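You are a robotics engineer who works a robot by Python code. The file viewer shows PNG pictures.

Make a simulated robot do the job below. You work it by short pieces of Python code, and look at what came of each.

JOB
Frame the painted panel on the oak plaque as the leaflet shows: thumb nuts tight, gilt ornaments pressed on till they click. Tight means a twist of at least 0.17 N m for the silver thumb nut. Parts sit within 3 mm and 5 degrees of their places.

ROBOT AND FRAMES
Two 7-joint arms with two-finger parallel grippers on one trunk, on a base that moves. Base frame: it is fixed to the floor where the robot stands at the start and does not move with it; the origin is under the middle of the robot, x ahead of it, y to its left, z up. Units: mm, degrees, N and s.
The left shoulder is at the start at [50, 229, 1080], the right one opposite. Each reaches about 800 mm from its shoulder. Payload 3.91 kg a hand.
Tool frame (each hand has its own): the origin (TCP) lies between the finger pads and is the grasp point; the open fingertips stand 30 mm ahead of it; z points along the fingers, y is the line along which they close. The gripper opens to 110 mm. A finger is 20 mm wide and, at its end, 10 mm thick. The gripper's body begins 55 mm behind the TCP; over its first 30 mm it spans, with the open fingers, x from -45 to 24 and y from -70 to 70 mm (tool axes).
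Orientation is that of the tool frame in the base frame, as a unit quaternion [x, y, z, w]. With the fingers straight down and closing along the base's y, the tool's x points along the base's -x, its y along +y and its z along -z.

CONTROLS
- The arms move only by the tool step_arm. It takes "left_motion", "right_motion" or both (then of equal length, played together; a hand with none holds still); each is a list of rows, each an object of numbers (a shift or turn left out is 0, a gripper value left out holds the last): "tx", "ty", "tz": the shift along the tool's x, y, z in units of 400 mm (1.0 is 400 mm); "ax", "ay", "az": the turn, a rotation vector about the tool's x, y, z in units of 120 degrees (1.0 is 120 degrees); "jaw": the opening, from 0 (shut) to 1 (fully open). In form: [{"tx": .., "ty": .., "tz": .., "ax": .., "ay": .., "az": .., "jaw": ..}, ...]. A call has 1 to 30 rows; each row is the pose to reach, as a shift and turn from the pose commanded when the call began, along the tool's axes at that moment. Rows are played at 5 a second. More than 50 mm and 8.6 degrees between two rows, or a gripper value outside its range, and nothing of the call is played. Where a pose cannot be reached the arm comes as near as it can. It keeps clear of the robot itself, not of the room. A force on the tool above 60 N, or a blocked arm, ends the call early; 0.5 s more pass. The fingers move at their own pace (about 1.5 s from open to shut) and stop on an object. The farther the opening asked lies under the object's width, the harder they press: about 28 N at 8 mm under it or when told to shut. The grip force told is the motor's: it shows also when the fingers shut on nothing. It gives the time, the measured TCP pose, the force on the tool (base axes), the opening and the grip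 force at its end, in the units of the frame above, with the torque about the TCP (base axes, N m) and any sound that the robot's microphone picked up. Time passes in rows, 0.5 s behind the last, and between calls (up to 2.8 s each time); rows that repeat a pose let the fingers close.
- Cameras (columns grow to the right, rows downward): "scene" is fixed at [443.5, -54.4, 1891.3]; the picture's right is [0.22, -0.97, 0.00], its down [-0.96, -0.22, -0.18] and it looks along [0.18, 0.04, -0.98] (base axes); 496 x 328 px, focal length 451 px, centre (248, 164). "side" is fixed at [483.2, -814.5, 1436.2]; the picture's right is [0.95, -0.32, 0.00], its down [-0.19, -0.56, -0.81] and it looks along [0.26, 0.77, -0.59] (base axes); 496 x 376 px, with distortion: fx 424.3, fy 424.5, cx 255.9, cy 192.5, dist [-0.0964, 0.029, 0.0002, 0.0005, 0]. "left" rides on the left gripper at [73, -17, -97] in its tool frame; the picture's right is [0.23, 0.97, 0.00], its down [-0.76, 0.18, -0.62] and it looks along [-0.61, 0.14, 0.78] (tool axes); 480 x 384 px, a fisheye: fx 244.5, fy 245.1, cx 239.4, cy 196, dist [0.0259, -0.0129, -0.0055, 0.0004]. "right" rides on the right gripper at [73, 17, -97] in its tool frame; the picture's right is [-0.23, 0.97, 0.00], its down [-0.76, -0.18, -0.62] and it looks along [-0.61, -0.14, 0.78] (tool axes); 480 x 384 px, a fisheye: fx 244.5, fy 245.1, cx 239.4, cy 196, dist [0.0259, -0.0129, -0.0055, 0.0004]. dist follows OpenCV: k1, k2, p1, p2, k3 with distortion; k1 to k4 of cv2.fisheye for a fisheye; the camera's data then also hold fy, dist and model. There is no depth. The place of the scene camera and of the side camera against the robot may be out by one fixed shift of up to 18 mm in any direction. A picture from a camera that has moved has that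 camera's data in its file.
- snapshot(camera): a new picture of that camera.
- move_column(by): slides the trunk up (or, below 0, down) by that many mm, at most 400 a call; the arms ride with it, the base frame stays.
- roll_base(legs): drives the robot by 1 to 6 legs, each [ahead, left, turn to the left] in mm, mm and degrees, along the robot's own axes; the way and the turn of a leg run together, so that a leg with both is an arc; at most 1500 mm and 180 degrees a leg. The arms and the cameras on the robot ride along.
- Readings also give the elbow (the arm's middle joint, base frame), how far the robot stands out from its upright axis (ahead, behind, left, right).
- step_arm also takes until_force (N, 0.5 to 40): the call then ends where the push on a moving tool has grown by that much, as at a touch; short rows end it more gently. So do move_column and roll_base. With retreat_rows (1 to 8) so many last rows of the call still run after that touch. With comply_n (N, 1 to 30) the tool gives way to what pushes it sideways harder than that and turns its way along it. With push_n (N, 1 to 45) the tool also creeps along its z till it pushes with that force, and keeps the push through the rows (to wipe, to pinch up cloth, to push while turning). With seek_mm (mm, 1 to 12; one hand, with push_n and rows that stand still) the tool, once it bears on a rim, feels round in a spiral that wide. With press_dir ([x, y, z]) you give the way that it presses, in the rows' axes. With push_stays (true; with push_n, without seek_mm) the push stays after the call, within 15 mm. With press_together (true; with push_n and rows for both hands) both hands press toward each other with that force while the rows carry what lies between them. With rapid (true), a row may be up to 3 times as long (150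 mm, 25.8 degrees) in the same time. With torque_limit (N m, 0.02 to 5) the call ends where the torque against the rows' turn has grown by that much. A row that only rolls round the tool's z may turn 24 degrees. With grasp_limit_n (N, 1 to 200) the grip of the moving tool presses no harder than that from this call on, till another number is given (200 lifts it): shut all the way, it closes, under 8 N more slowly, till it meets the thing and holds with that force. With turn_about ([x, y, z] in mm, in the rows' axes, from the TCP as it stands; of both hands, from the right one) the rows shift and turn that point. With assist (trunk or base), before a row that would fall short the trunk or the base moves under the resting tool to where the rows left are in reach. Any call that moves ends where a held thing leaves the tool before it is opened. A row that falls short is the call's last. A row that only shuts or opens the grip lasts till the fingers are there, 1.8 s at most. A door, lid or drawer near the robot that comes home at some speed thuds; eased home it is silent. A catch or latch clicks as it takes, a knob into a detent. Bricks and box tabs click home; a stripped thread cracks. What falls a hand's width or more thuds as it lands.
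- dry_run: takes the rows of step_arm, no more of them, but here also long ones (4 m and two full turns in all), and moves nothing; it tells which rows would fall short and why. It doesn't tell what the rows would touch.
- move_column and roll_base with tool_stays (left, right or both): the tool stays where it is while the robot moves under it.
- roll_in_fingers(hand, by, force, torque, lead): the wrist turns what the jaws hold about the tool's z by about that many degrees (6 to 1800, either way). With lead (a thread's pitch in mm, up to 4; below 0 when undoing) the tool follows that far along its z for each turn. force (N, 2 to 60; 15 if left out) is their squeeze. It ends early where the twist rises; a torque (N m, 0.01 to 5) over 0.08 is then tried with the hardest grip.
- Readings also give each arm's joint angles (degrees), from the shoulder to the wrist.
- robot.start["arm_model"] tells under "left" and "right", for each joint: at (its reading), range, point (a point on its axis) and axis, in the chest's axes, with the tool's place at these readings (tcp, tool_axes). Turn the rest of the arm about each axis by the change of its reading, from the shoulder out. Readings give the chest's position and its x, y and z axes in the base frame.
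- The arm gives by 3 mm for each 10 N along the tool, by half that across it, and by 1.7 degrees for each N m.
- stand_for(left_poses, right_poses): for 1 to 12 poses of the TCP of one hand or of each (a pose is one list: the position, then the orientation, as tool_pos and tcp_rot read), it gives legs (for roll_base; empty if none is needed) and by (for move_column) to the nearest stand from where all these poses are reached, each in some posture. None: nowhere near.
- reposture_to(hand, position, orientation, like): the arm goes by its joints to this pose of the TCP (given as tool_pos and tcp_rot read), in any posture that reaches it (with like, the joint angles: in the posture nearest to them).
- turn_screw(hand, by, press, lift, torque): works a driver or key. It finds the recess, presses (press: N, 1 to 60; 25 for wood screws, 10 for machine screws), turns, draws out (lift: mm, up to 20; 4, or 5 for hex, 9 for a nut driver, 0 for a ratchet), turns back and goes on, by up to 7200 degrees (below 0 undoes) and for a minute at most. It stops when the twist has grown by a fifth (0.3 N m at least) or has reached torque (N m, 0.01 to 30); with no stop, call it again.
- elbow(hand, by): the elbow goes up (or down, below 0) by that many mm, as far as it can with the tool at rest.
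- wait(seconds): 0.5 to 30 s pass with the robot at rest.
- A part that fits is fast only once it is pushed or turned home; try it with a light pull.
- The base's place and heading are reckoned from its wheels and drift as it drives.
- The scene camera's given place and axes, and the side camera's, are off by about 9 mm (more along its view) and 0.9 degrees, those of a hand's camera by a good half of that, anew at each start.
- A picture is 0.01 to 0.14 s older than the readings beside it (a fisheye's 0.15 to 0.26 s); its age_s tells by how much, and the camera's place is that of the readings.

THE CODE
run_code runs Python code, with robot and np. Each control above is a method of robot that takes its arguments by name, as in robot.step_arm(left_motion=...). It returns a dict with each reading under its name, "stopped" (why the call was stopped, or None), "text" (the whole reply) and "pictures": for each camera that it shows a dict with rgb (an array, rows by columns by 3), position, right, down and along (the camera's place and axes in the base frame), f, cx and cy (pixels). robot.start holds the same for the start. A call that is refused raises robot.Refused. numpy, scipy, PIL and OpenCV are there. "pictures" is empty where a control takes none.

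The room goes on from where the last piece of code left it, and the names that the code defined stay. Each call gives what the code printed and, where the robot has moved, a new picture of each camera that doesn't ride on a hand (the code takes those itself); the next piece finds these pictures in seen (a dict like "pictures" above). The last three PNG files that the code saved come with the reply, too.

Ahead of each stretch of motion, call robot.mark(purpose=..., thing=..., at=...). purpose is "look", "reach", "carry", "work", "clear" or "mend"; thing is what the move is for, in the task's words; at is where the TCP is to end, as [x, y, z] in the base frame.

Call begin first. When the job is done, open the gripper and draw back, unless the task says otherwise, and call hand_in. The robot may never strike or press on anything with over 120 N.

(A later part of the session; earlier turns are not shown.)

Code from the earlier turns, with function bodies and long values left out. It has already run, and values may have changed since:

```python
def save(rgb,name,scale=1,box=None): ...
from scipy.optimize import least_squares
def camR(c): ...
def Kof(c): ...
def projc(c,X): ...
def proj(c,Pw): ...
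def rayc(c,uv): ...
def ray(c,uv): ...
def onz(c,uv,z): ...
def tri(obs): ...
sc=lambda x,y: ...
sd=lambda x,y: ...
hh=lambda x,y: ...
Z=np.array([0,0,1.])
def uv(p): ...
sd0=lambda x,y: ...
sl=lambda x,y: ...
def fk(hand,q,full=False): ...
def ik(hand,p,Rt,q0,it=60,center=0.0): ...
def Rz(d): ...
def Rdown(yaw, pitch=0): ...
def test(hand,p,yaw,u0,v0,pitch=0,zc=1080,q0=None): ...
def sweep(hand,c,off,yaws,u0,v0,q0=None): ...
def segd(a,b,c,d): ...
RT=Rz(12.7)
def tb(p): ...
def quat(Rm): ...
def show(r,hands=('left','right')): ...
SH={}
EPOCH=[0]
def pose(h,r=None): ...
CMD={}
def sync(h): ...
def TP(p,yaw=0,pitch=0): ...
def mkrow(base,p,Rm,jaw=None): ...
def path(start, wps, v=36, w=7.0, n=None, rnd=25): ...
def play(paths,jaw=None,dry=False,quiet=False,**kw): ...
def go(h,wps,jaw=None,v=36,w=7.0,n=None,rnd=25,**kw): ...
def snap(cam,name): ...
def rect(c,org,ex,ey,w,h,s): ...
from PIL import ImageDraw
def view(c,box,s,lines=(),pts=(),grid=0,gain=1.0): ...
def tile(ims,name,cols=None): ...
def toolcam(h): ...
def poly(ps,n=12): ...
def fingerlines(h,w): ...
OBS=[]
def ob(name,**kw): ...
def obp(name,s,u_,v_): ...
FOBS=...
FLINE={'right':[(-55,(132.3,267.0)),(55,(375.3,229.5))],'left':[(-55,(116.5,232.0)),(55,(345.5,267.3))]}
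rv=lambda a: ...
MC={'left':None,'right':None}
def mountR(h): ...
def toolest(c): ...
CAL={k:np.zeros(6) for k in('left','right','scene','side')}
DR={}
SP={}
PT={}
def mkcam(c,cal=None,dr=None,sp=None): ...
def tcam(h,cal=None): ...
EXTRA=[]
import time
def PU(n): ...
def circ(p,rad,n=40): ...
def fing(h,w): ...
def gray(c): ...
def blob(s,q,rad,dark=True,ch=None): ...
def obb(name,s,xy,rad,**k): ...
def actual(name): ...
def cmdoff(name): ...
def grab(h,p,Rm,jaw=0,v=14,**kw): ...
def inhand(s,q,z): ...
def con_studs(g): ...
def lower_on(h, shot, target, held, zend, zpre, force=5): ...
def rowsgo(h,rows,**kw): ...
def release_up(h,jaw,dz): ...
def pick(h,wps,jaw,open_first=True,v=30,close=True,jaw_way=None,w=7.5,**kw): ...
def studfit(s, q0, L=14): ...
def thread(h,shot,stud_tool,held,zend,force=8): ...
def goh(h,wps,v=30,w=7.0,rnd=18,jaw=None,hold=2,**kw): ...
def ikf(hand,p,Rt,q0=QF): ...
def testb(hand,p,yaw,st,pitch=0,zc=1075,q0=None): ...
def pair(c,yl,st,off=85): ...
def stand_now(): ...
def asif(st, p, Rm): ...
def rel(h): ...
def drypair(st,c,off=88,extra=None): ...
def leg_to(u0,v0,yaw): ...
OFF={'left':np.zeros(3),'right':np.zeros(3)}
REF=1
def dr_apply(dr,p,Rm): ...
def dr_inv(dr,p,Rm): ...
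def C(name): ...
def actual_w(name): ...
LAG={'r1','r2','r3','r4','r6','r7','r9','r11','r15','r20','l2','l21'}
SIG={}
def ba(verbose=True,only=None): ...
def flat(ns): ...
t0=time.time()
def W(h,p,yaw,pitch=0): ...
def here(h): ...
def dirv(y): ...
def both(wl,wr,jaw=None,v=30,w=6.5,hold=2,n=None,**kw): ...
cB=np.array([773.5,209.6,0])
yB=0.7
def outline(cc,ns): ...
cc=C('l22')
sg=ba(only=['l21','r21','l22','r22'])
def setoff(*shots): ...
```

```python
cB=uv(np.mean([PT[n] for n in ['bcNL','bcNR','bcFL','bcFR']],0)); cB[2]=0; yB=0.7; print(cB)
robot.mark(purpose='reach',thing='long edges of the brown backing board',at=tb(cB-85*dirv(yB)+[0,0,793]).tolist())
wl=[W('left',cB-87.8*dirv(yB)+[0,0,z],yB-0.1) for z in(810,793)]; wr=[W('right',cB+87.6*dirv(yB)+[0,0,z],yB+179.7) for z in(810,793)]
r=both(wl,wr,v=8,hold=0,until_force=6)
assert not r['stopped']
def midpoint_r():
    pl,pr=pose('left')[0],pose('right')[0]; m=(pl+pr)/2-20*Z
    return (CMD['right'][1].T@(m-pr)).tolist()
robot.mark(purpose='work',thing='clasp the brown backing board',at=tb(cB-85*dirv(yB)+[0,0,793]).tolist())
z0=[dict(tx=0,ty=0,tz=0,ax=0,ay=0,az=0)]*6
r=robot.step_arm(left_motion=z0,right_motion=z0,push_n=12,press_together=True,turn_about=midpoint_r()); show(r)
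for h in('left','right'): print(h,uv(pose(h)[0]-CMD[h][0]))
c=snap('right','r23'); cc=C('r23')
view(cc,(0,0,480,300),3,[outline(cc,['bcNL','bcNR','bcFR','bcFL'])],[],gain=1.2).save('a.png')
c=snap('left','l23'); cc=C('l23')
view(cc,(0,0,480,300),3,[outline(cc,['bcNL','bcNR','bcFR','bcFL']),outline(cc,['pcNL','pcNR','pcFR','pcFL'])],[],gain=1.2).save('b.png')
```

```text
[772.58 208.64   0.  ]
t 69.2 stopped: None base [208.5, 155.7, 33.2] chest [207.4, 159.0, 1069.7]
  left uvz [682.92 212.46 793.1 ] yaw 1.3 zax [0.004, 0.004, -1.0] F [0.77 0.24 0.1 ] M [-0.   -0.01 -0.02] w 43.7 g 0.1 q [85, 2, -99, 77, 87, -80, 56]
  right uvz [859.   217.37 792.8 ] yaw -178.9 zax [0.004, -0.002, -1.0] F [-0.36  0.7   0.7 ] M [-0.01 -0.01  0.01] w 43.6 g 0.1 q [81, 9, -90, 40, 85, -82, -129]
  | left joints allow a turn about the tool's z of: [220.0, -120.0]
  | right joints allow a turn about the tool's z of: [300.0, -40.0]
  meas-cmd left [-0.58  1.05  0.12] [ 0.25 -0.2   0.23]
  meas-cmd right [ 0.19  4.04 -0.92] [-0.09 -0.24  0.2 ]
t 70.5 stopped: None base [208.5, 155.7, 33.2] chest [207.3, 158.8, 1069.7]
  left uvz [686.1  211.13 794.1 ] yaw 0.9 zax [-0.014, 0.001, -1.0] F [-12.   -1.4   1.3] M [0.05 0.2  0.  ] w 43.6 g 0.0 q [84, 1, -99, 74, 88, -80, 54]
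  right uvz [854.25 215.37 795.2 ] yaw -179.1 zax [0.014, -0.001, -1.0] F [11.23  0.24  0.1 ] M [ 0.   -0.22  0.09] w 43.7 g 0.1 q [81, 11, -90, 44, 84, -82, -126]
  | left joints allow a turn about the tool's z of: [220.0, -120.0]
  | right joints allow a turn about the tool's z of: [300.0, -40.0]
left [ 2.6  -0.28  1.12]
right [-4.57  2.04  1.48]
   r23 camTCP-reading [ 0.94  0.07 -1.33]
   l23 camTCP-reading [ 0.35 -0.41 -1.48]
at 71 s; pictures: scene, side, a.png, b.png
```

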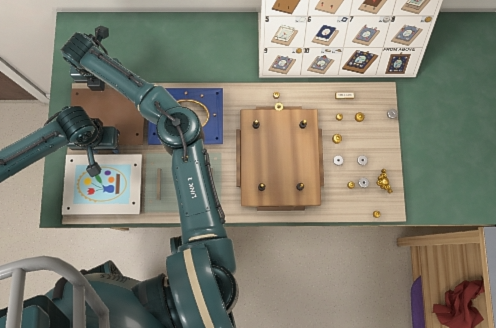

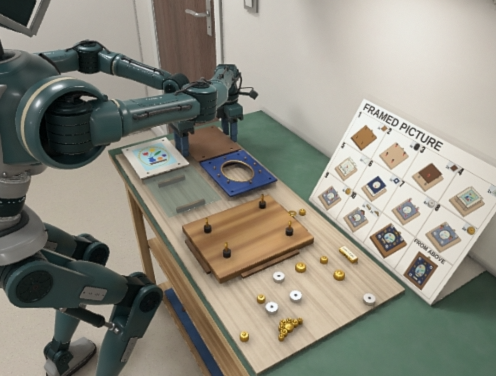

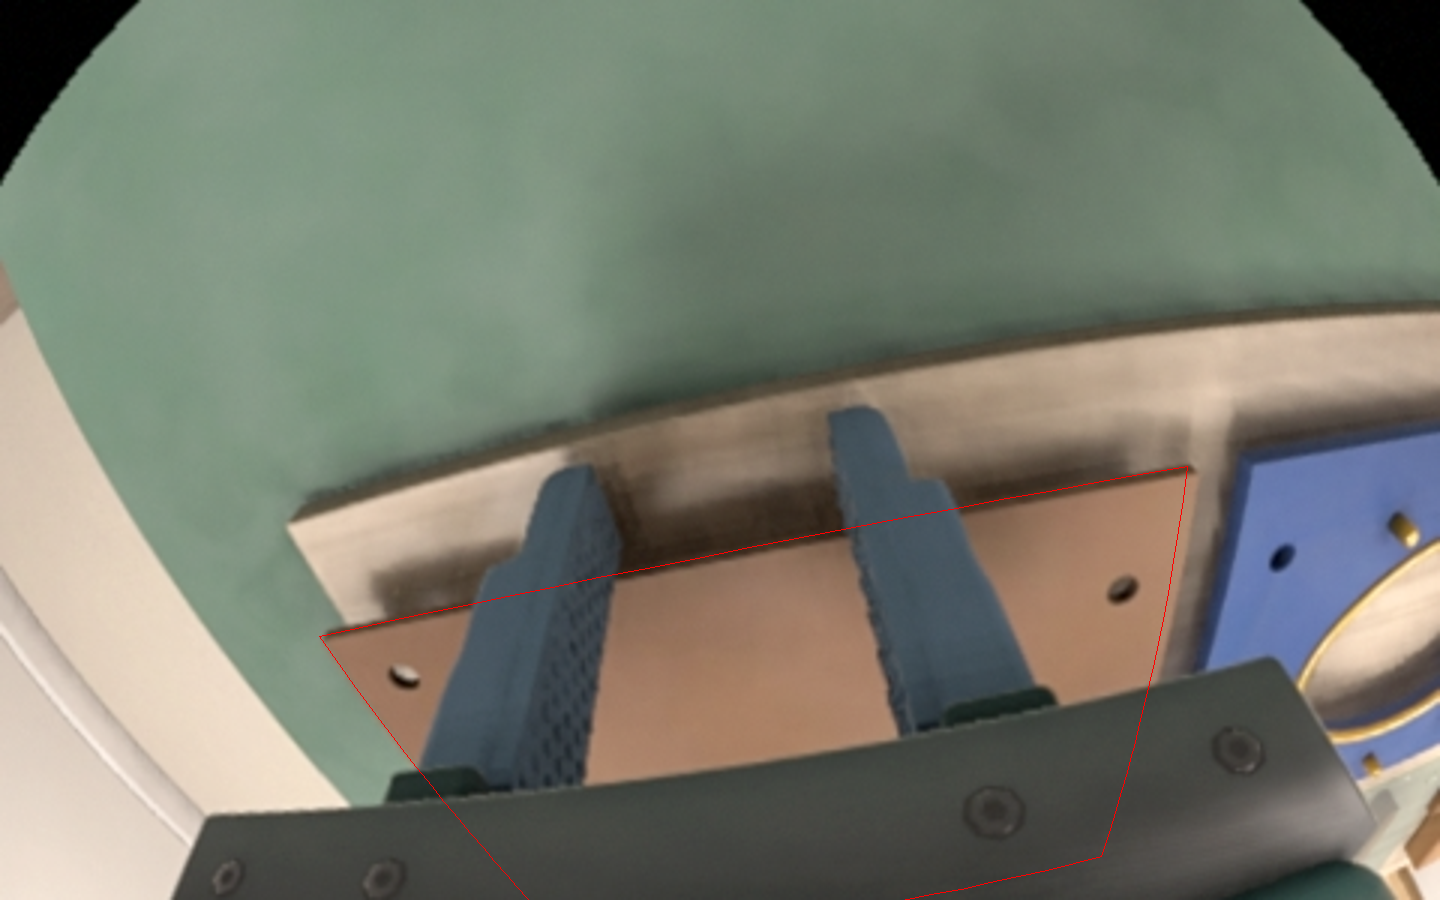

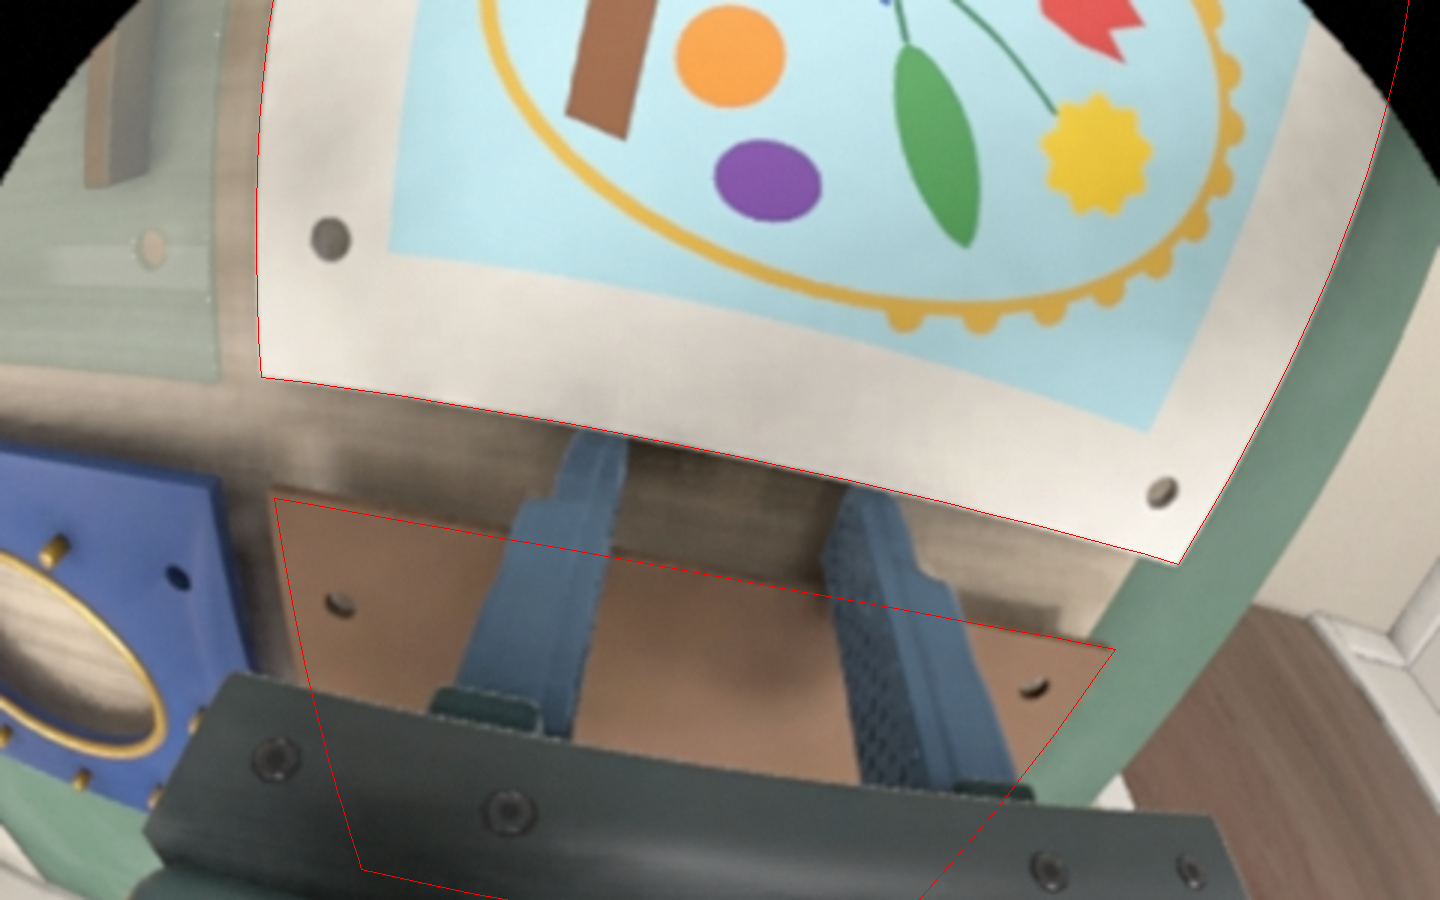

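```python
def carry(wps,v=18,w=4.5,push=12,hold=0,dry=False,n=None,**kw):
    # wps: list of (shift of the plate's middle in reckoned base axes, yaw change in degrees), from now
    pl=path((np.zeros(3),np.eye(3)),[(np.array(d,float),Rz(y) if np.isscalar(y) else y) for d,y in wps],v=v,w=w,rnd=15,n=n); pl+=[pl[-1]]*hold
    ta=midpoint_r(); args={}
    for h in('left','right'):
        Rm=CMD[h][1]; args[h+'_motion']=[mkrow((np.zeros(3),Rm),d,Rr@Rm) for d,Rr in pl]
    if dry:
        print(len(pl),robot.dry_run(**args,turn_about=ta)['text']); return
    if push: kw.update(push_n=push,press_together=True)
    m0=(pose('left')[0]+pose('right')[0])/2
    r=robot.step_arm(**args,turn_about=ta,**kw); show(r)
    for h in('left','right'): CMD[h]=(pose(h)[0],(pl[-1][1]@CMD[h][1]))
    m1=(pose('left')[0]+pose('right')[0])/2
    print(len(pl),'rows; mid',uv(m1),'moved-asked',uv(m1-m0-pl[-1][0]),'sep',np.linalg.norm(pose('left')[0]-pose('right')[0]).round(1))
    return r
robot.mark(purpose='carry',thing='brown backing board onto the studs',at=tb([670,-150,815]).tolist())
r=carry([([0,0,40],0)],v=10,hold=1)
c=snap('right','r24'); c=snap('left','l24')
tile([view(SH[s],(80,120,420,260),3,gain=1.2) for s in('r23','r24','l23','l24')],'a.png',cols=1)
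```

```text
t 72.1 stopped: None base [208.5, 155.7, 33.2] chest [207.4, 158.9, 1069.7]
  left uvz [687.76 209.83 831.1 ] yaw 0.9 zax [-0.016, 0.002, -1.0] F [-12.    -0.47   0.1 ] M [ 0.01  0.2  -0.01] w 43.6 g 0.0 q [88, 2, -96, 76, 90, -84, 55]
  right uvz [856.   214.05 833.4 ] yaw -179.1 zax [0.014, -0.001, -1.0] F [12.65  0.63 -0.2 ] M [ 0.03 -0.24  0.05] w 43.7 g 0.4 q [85, 12, -88, 47, 85, -86, -125]
  | left joints allow a turn about the tool's z of: [220.0, -110.0]
  | right joints allow a turn about the tool's z of: [300.0, -40.0]
7 rows; mid [771.88 211.94 832.25] moved-asked [ 1.7  -1.31 -2.4 ] sep 168.3
   r24 camTCP-reading [-0.21  0.85 -0.53]
   l24 camTCP-reading [-1.39  0.06  1.88]
at 72 s; pictures: scene, side, a.png
```

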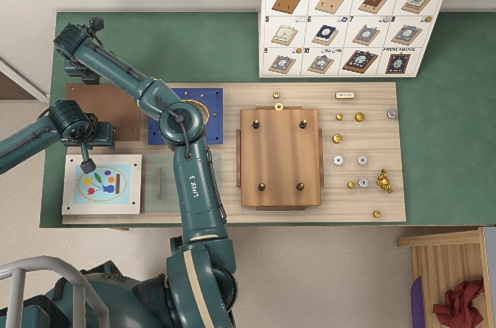

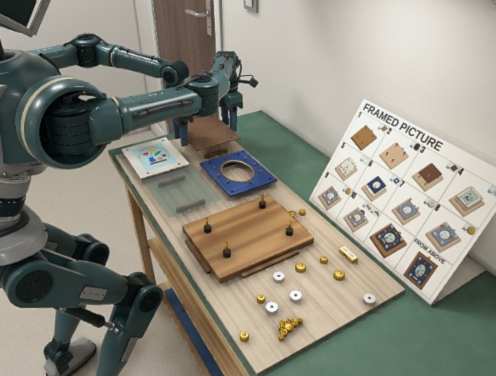

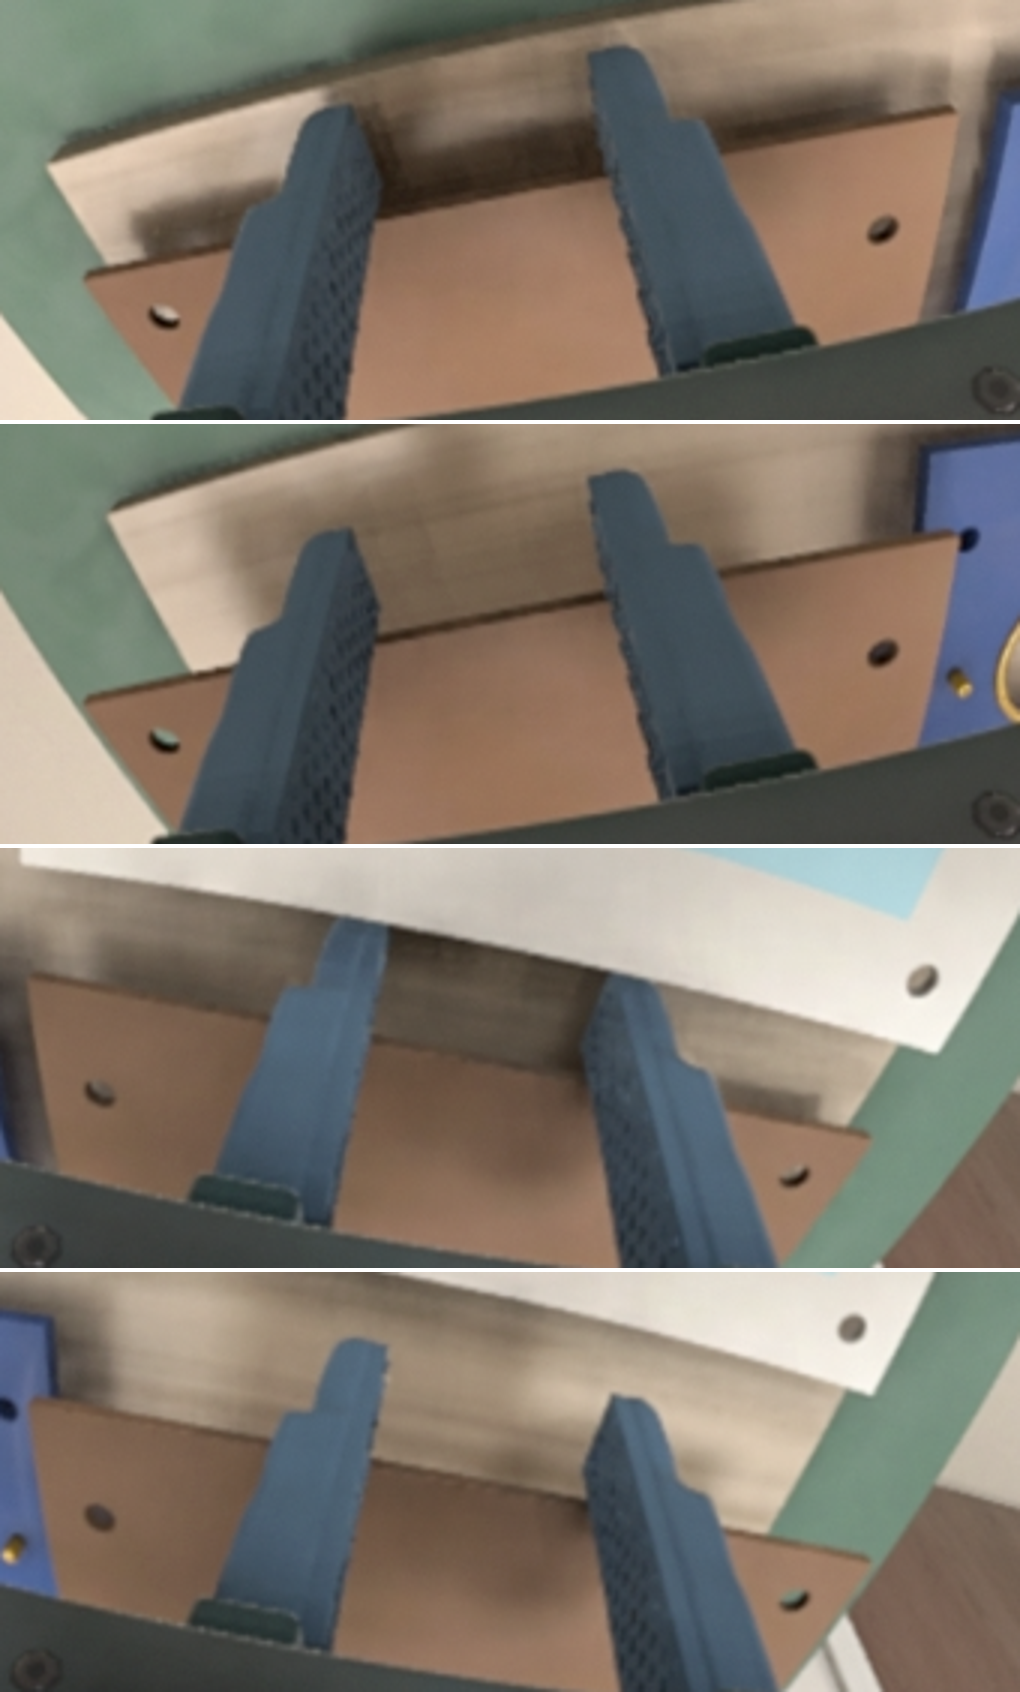

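```python
wp=[(tb([-75,8,32]),-45)]
carry(wp,dry=True)
r=carry(wp,v=14,w=4.0)
c=snap('right','r25'); c=snap('left','l25')
tile([view(SH[s],(80,120,420,260),3,gain=1.2) for s in('r24','r25','l24','l25')],'a.png',cols=1)
```

```text
14 every row is in reach
t 75.8 stopped: None base [208.5, 155.7, 33.2] chest [207.4, 158.9, 1069.7]
  left uvz [633.65 276.77 864.2 ] yaw -44.0 zax [-0.013, 0.009, -1.0] F [-9.13  9.54 -0.1 ] M [ 0.07  0.25 -0.01] w 43.6 g 0.5 q [90, 18, -93, 96, 90, -88, 13]
  right uvz [757.13 161.5  865.4 ] yaw 135.7 zax [0.009, -0.012, -1.0] F [ 8.58 -9.21 -1.4 ] M [-0.08 -0.27  0.06] w 43.7 g 0.6 q [84, 31, -85, 89, 84, -93, -58]
  | left joints allow a turn about the tool's z of: [180.0, -160.0]
  | right joints allow a turn about the tool's z of: [230.0, -110.0]
16 rows; mid [695.39 219.13 864.8 ] moved-asked [-1.49 -0.81  0.55] sep 168.9
   r25 camTCP-reading [ 0.86 -0.12 -0.93]
   l25 camTCP-reading [3.53 0.   0.51]
at 76 s; pictures: scene, side, a.png
```

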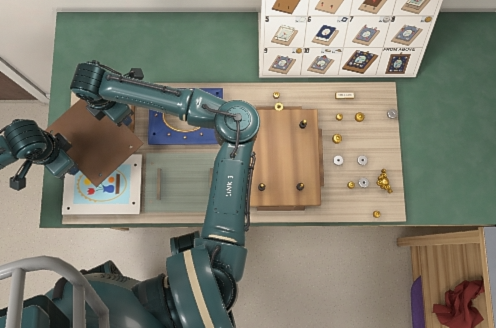

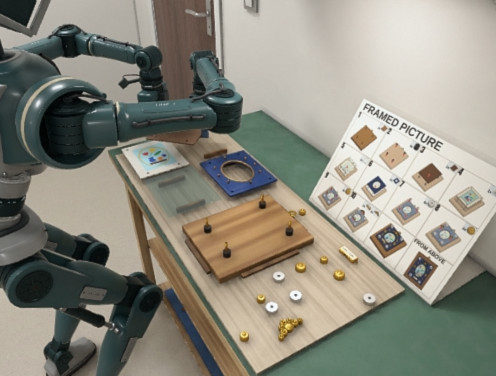

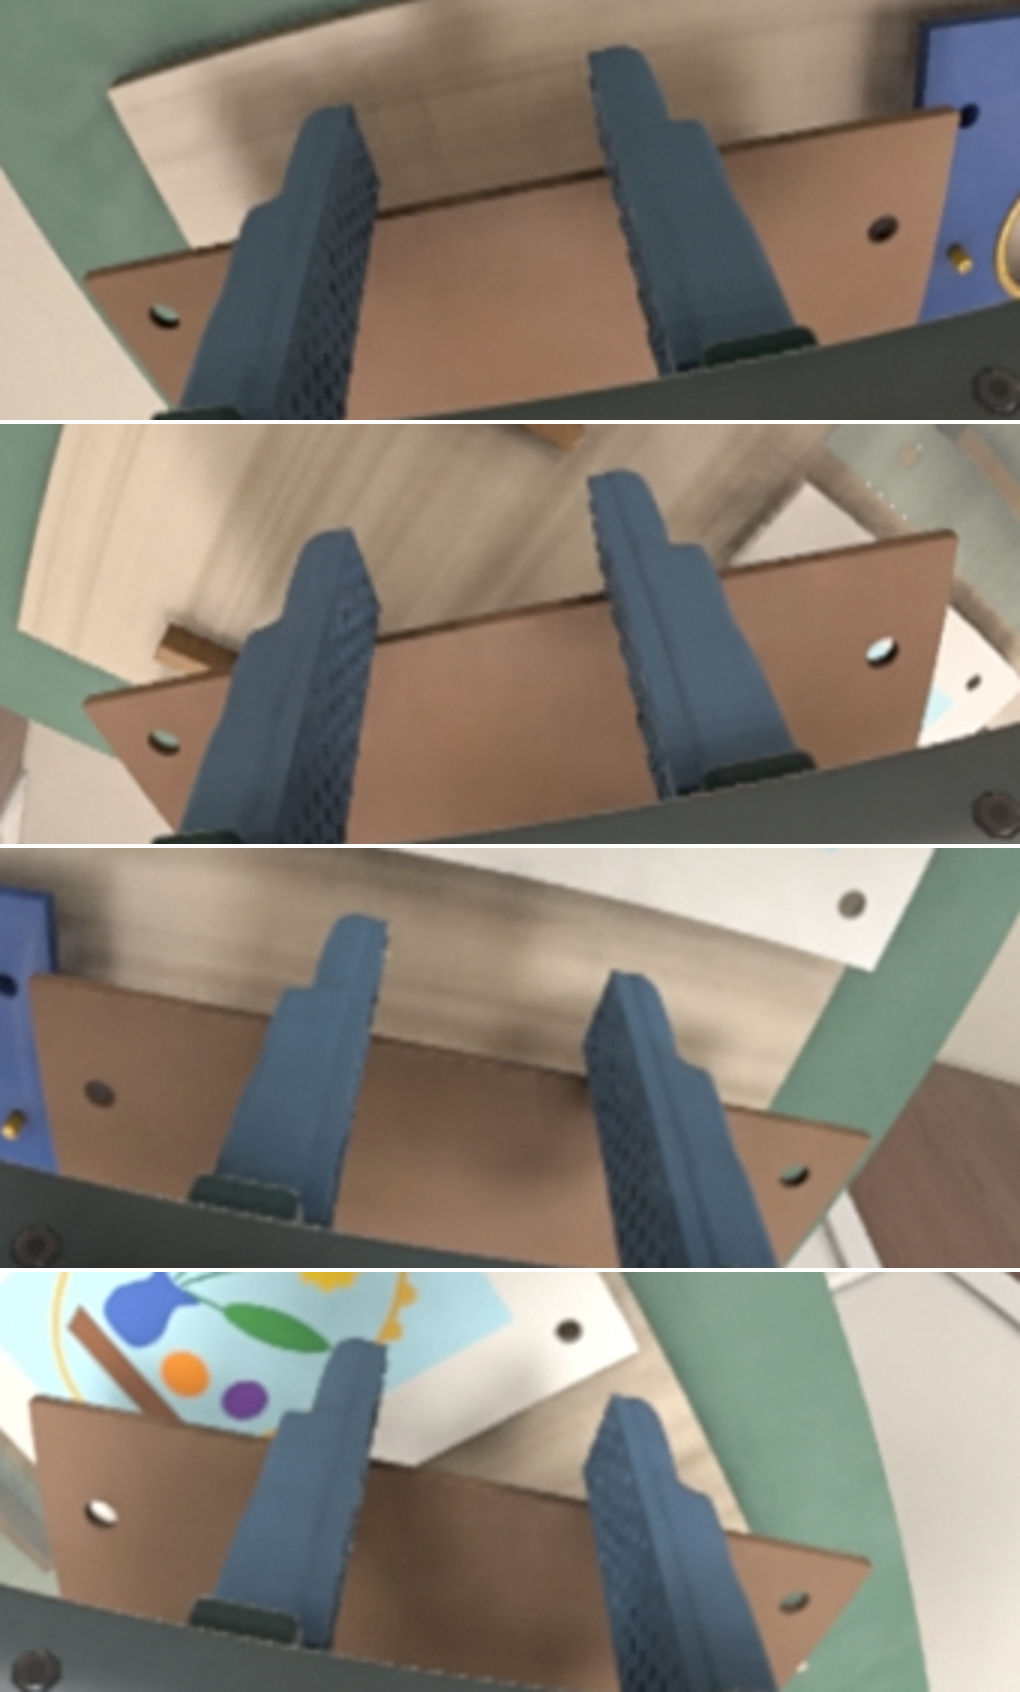

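```python
def drive(u0,v0,yaw,**kw):
    # target given in the world's table frame
    p,Rm=dr_inv(DR.get(EPOCH[0],np.zeros(3)),tb([u0,v0,0]),RT@Rz(yaw)); q_=uv(p); y_=np.degrees(np.arctan2(Rm[1,0],Rm[0,0]))-12.7
    s0=stand_now(); lg=leg_to(q_[0],q_[1],y_); print('leg',lg)
    r=robot.roll_base(legs=[lg],**kw); show(r); s1=stand_now(); print('stand',s1)
    DR[EPOCH[0]+1]=DR.get(EPOCH[0],np.zeros(3)).copy(); EPOCH[0]+=1
    for h in('left','right'):
        # commanded orientation rides with the base; keep its tilt, take its yaw from the reading
        Rc=Rz(s1[2]-s0[2])@CMD[h][1]; CMD[h]=(pose(h)[0],Rc); OFF[h]=np.zeros(3)
    return r
r=drive(235,-120,0)
r=robot.wait(seconds=0.5); show(r)
c=snap('right','r26'); cc=C('r26')
view(cc,(0,0,480,300),3,[],proj(cc,[PT[n] for n in PT if n[0] not in 'b' and n[:2]!='sp']),gain=1.2).save('a.png')
c=snap('left','l26'); cc=C('l26')
view(cc,(0,0,480,300),3,[],proj(cc,[PT[n] for n in PT if n[0] not in 'b' and n[:2]!='sp']),gain=1.2).save('b.png')
```

```text
leg [-42.5, -224.9, -20.14]
t 84.4 stopped: None base [253.1, -59.2, 12.8] chest [256.0, -56.9, 1069.6]
  left uvz [668.4  -93.94 863.7 ] yaw -64.5 zax [-0.01, 0.013, -1.0] F [-5.66 11.73 -0.6 ] M [ 0.2   0.15 -0.13] w 43.6 g 0.2 q [90, 18, -93, 96, 90, -88, 13]
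  right uvz [ 742.52 -247.19  865.4 ] yaw 115.2 zax [0.002, -0.014, -1.0] F [  5.79 -11.15  -1.4 ] M [-0.21 -0.15  0.07] w 43.7 g 0.4 q [84, 31, -84, 89, 84, -93, -58]
stand [ 237.23 -111.79    0.22]
t 84.9 stopped: None base [253.1, -59.3, 12.8] chest [256.0, -57.2, 1069.6]
  left uvz [668.36 -94.14 863.7 ] yaw -64.5 zax [-0.01, 0.013, -1.0] F [-6.02 11.5  -0.4 ] M [ 0.17  0.15 -0.12] w 43.6 g 0.6 q [90, 18, -93, 96, 90, -88, 13]
  right uvz [ 742.48 -247.38  865.4 ] yaw 115.2 zax [0.002, -0.014, -1.0] F [  4.86 -11.65  -0.4 ] M [-0.16 -0.15  0.07] w 43.7 g 0.5 q [84, 31, -84, 89, 84, -93, -58]
   r26 camTCP-reading [ 0.58  0.63 -0.35]
   l26 camTCP-reading [-0.47 -1.04 -0.02]
at 85 s; pictures: scene, side, a.png, b.png
```

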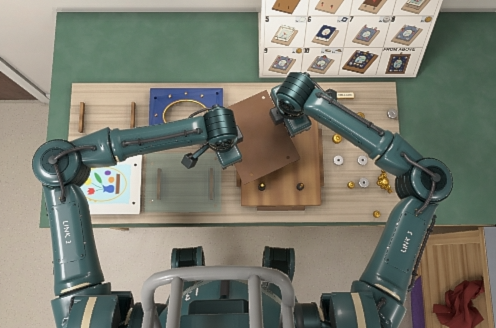

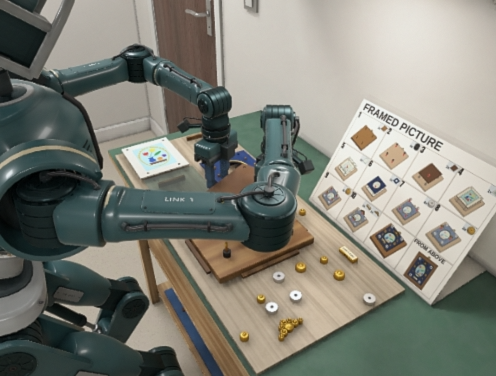

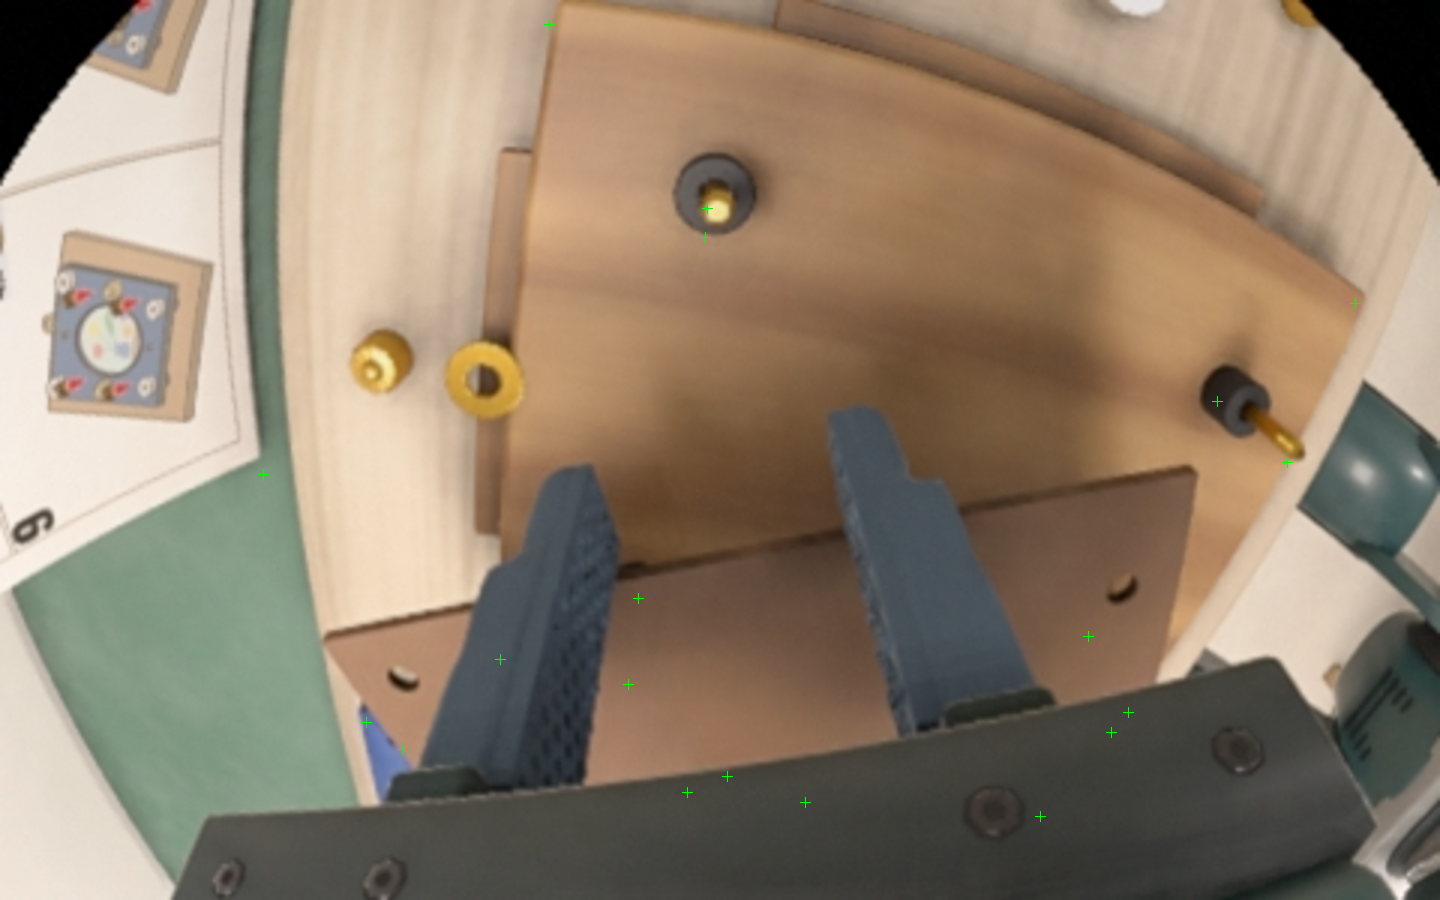

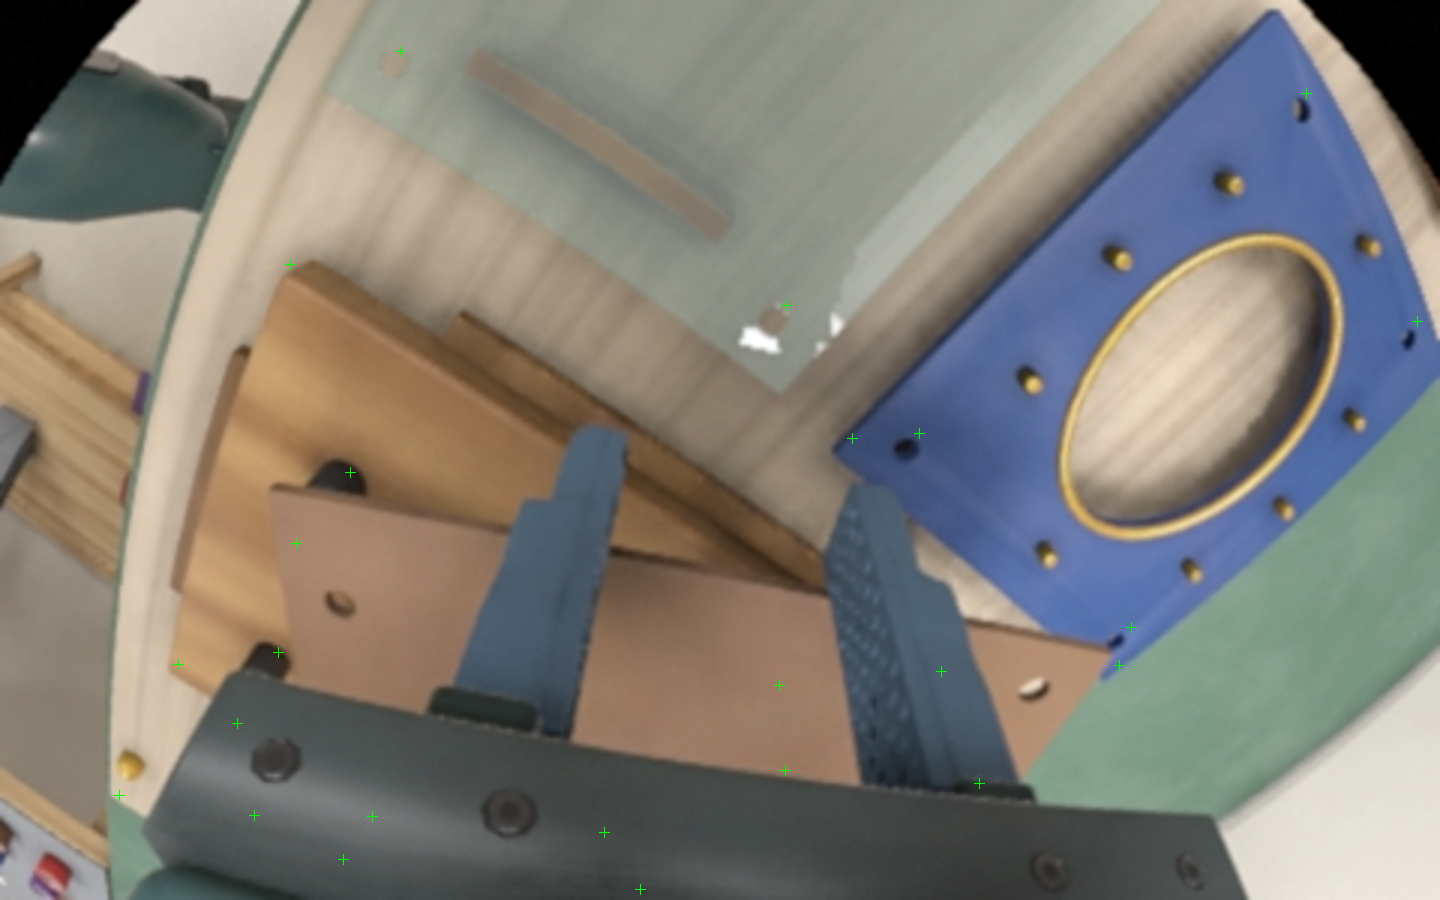

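```python
ob('sFRt',r26=(717,209)); ob('sNRt',r26=(1296,451)); ob('lBL',r26=(259,457))
ob('ring',r26=(484,379),r9=(456,240),l2=(288,446),r14=(247,686),r17=(95,502),sc0=(955,426)); obp('ring','r8',328.0,215.7)
for n,xy,rad in [('fNR',(905,449),7)]: obb(n,'l26',xy,rad)
ob('fNL',l26=(1301,109)); ob('fFL',l26=(1409,340)); ob('gFR',l26=(773,320)); ob('gNR',l26=(394,64)); ob('fcNR',l26=(835,455)); ob('fcFR',l26=(1103,683))
ob('gFL',l23=(152,247)); obb('pFR','l23',(330,239),10); obb('pFL','l23',(1162,492),9); ob('pcFR',l23=(261,378)); ob('pcFL',l23=(1179,565)); obb('fNL','l23',(178,578),7); obb('fFL','r23',(1281,557),7)
sg=ba(only=['l26','r26','l23','r23'])
print(uv(PT['ring']),sg['ring'])
def crops(items,name,half=14,s=9,cols=6,gain=1.3,marks=True):
    ims=[]
    for it in items:
        s_,q=it[0],np.array(it[1],float); x,y=int(round(q[0])),int(round(q[1]))
        im=view(SH[s_],(x-half,y-half,x+half,y+half),s,[],[q] if marks else [],grid=5,gain=gain); ImageDraw.Draw(im).text((30,im.height-12),s_+' '+(it[2] if len(it)>2 else '')+' %.1f,%.1f'%tuple(q),fill='yellow'); ims.append(im)
    tile(ims,name,cols)
CL={'cRf':[('r6',(682,178)),('r4',(1148,387)),('r14',(179,383)),('r1',(858,390))],
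'cRn':[('r6',(1196,72)),('r14',(611,147)),('r26',(1263,187)),('r1',(779,237))],
'cFr':[('r26',(501,152)),('r9',(372,52)),('r6',(547,415))],
'cFl':[('r26',(475,531)),('r9',(545,415))],
'cNr':[('r14',(912,268)),('r1',(845,112))],
'cNl':[('r14',(972,606)),('r17',(931,354)),('l26',(238,360)),('r1',(1108,38))],
'cLn':[('l26',(462,316)),('r9',(1213,383)),('l2',(514,87))],
'cLf':[('l2',(478,372)),('r17',(382,663))]}
crops([(s_,hh(*xy),n) for n in CL for s_,xy in CL[n]],'a.png')
```

```text
fNR l26 [906.07 448.84] (905, 449)
pFR l23 [331.   239.39] (330, 239)
pFL l23 [1163.53  493.72] (1162, 492)
fNL l23 [178.04 578.1 ] (178, 578)
fFL r23 [1281.74  558.07] (1281, 557)
left [ 1.37 -2.03  2.8   0.22  0.16  0.32] +- [0.35 0.35 0.42 0.13 0.11 0.1 ]
right [-3.03 -1.65  6.89  0.58 -0.4  -0.19] +- [0.3  0.29 0.36 0.11 0.1  0.08]
drift {0: array([-2.4 ,  3.24,  0.24]), 2: array([-1.83, -5.32, -0.49]), 3: array([-1.54, -0.71,  0.18])}
l2 rms 0.34 [-0.89  1.12  0.61 -0.    0.06  0.04] [('fcFL', [1.3, -0.2])]
l23 rms 0.22 [ 0.14  0.04 -0.24  0.01  0.03  0.06] []
l26 rms 0.28 [ 0.61  0.31 -0.17 -0.    0.04  0.07] []
le0 rms 0.37 [ 0.22 -0.01  0.05  0.    0.   -0.03] [('bcNR', [0.6, -1.3])]
r23 rms 0.22 [ 0.76 -0.25 -0.24  0.01 -0.01  0.05] []
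r26 rms 0.1 [-0.61 -0.31 -0.03 -0.04  0.05 -0.01] []
[ 801.04 -234.05  776.79] [0.48 0.56 0.67]
at 85 s; pictures: a.png
```

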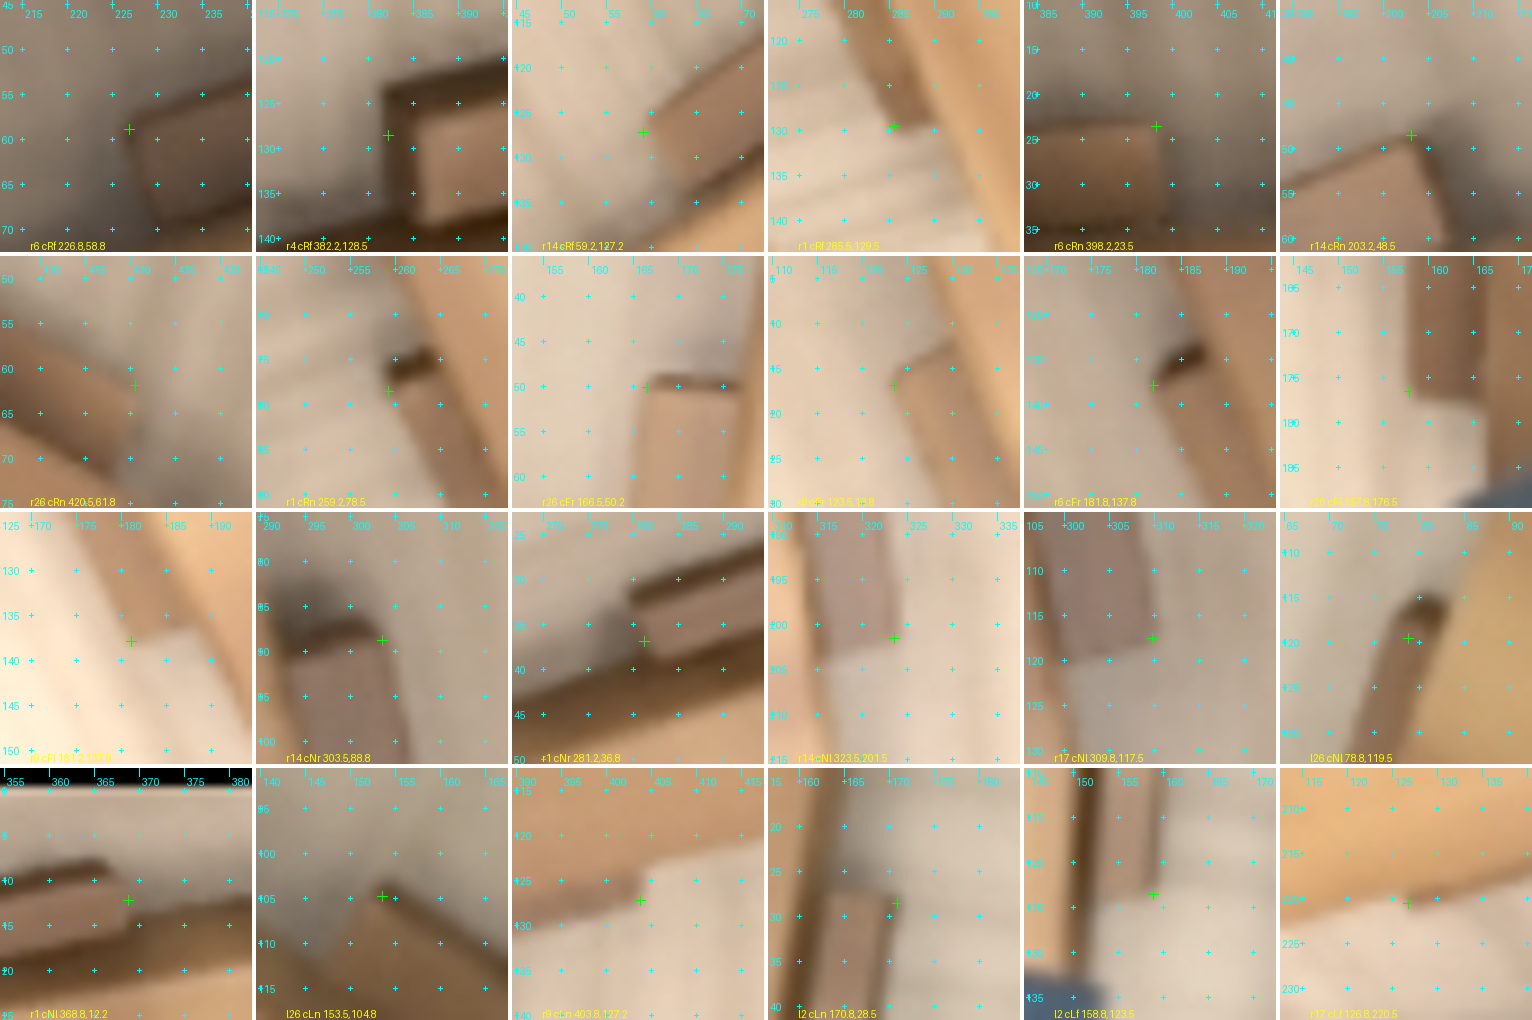

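```python
for n,l in {'cRf':[('r6',227.0,59.0),('r4',385.3,127.3),('r14',59.2,127.0),('r1',285.7,130.0)],
'cRn':[('r6',398.5,23.7),('r14',202.5,49.8),('r26',420.8,62.0),('r1',259.3,78.7)],
'cFr':[('r26',166.3,50.6),('r9',123.5,16.8),('r6',181.9,138.3)],'cFl':[('r26',157.8,177.3),('r9',181.2,138.2)],
'cNr':[('r14',303.7,88.5),('r1',280.5,33.5)],'cNl':[('r14',324.0,201.7),('r17',310.2,117.7),('r1',367.3,9.3)],
'cLn':[('l26',153.3,105.0),('r9',403.9,127.3),('l2',169.8,28.0)],'cLf':[('l2',158.3,123.3),('r17',126.8,220.5)]}.items():
    for s_,a,b in l: obp(n,s_,a,b)
EXTRA.append(flat(['cRf','cRn','cFr','cFl','cNr','cNl','cLn','cLf']))
sg=ba(only=['l26','r26'])
HOL={'TL':[80,60,0],'TR':[80,-60,0],'BL':[-80,48,0],'BR':[-80,-48,0]}
COR={'cTL':[94,74.5,0],'cTR':[94,-74.5,0],'cBL':[-94,74.5,0],'cBR':[-94,-74.5,0]}
MOD={**HOL,**COR}
def studframe():
    A=np.array([HOL[k] for k in('TL','TR','BL','BR')],float)[:,:2]; B=np.array([uv(PT[n+'t']) for n in('sFL','sFR','sNL','sNR')]); z=B[:,2].mean(); B=B[:,:2]
    c_=B.mean(0); Bc=B-c_; y=np.arctan2((A[:,0]*Bc[:,1]-A[:,1]*Bc[:,0]).sum(),(A*Bc).sum())
    return np.r_[c_,z],np.degrees(y),Bc-A@Rz(np.degrees(y))[:2,:2].T
print(studframe())
for n in sorted(PT):
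    if n[0]=='c': print(n,uv(PT[n]),sg[n])
def plateM(x): return Rz(x[3])@rv(np.radians([x[4],x[5],0]))
def platefit(obs,x0):
    cams={s_:C(s_) for s_,_,_ in obs}
    def res(x):
        o=[(proj(cams[s_],tb(x[:3]+plateM(x)@np.array(MOD[k],float)))[0]-q)/(0.4 if k in HOL else 0.8) for s_,k,q in obs]
        return np.r_[np.concatenate(o),x[4]/1.0,x[5]/1.0]
    sol=least_squares(res,np.array(x0,float)); x=sol.x
    print('plate',x,'+-',np.sqrt(np.diag(np.linalg.inv(sol.jac.T@sol.jac)))); print(' res',[(k,np.round(e*(0.4 if k in HOL else 0.8),1).tolist()) for (s_,k,q),e in zip(obs,sol.fun[:-2].reshape(-1,2))])
    return x
def hobs(sr,sl,tr,br,tl,bl,ctr=None,cbr=None,ctl=None,cbl=None):
    return [(s_,k,np.array(q,float)) for s_,k,q in [(sr,'TR',tr),(sr,'BR',br),(sl,'TL',tl),(sl,'BL',bl),(sr,'cTR',ctr),(sr,'cBR',cbr),(sl,'cTL',ctl),(sl,'cBL',cbl)] if q is not None]
o=hobs('r26','l26',hh(403,677),hh(1122,588),hh(1033,689),hh(340,603),hh(324,639),hh(1195,474),hh(1114,654),hh(270,491))
x=platefit(o,[703,-172,845,25,0,0])
def move_plate(x,z,**kw):
    c_,y_,_=studframe(); d=np.array([c_[0]-x[0],c_[1]-x[1],z-x[2]]); dr=DR.get(EPOCH[0],np.zeros(3))
    # the turn is about the hands' middle, not the plate's
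    m=uv(dr_apply(dr,(pose('left')[0]+pose('right')[0])/2,np.eye(3))[0]); e=np.r_[x[:2]-m[:2],0]; d=d-(Rz(y_-x[3])@e-e)
    print('shift',d,'turn',y_-x[3]); return Rz(-dr[2])@tb(d),y_-x[3]
d,y=move_plate(x,814.5+3+11)
r=carry([(d*np.array([.9,.9,.3]),y*.9),(d,y)],v=13,w=4.0,hold=2)
c=snap('right','r27'); cc=C('r27')
LM=lambda:[PT[n] for n in PT if n[0] not in 'b' and n[:2]!='sp']
view(cc,(0,0,480,300),3,[],proj(cc,LM()),gain=1.2).save('a.png')
c=snap('left','l27'); cc=C('l27')
view(cc,(0,0,480,300),3,[],proj(cc,LM()),gain=1.2).save('b.png')
```

```text
left [ 1.43 -1.98  2.77  0.23  0.18  0.32] +- [0.35 0.35 0.42 0.13 0.11 0.1 ]
right [-2.99 -1.63  6.93  0.6  -0.39 -0.19] +- [0.29 0.28 0.35 0.1  0.1  0.08]
drift {0: array([-2.55,  3.47,  0.19]), 2: array([-1.84, -5.15, -0.53]), 3: array([-1.75, -0.39,  0.09])}
l2 rms 0.35 [-0.74  1.19  0.55  0.02  0.07  0.02] [('fcNL', [1.2, 0.1]), ('fcFL', [1.3, -0.2])]
l26 rms 0.35 [ 0.43  0.21  0.11 -0.02  0.06  0.07] []
le0 rms 0.37 [ 0.23 -0.02 -0.02  0.01  0.   -0.03] [('bcNR', [0.6, -1.3])]
r26 rms 0.28 [-0.43 -0.21 -0.15 -0.01  0.05 -0.03] []
(array([ 670.34, -235.38,  814.71]), np.float64(0.7495827438295047), array([[-0.32, -0.24],
       [-0.11,  0.15],
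       [ 0.21, -0.16],
       [ 0.23,  0.25]]))
cFl [ 805.16 -173.85  763.87] [0.6  0.73 0.59]
cFr [ 806.12 -292.15  763.86] [0.54 0.57 0.59]
cLf [ 742.92 -125.32  763.85] [0.77 0.79 0.58]
cLn [ 595.27 -126.35  763.88] [0.57 0.61 0.57]
cNl [ 534.47 -177.97  763.85] [0.54 0.63 0.58]
cNr [ 536.02 -296.36  763.91] [0.58 0.58 0.59]
cRf [ 746.23 -344.04  763.87] [0.53 0.51 0.54]
cRn [ 597.63 -346.39  763.97] [0.51 0.49 0.57]
plate [ 704.02 -170.72  845.07   25.48   -0.13    0.16] +- [0.16 0.18 0.16 0.1  0.19 0.12]
 res [('TR', [-0.1, -0.2]), ('BR', [0.5, -0.2]), ('TL', [0.9, -0.1]), ('BL', [-0.1, -0.0]), ('cTR', [-0.1, 0.2]), ('cBR', [0.4, -0.8]), ('cTL', [-0.8, -0.3]), ('cBL', [0.1, -0.2])]
shift [-33.56 -64.47 -16.57] turn -24.730934172601785
t 87.5 stopped: None base [253.1, -59.3, 12.8] chest [256.0, -57.2, 1069.6]
  left uvz [ 667.84 -151.02  848.4 ] yaw -89.1 zax [-0.004, 0.015, -1.0] F [-0.47 12.    0.1 ] M [ 0.21  0.04 -0.24] w 43.6 g 0.2 q [88, 8, -94, 88, 88, -87, -9]
  right uvz [ 669.69 -319.75  848.2 ] yaw 90.6 zax [-0.002, -0.017, -1.0] F [  0.42 -12.7    0.3 ] M [-0.26 -0.01  0.09] w 43.7 g 0.2 q [80, 50, -83, 110, 83, -92, -31]
  | left joints allow a turn about the tool's z of: [160.0, -180.0]
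  | right joints allow a turn about the tool's z of: [200.0, -140.0]
12 rows; mid [ 668.76 -235.38  848.3 ] moved-asked [-3.   -0.21  0.32] sep 168.7
   r27 camTCP-reading [ 1.02  1.31 -1.05]
   l27 camTCP-reading [-0.68 -0.9  -1.13]
at 87 s; pictures: scene, side, a.png, b.png
```

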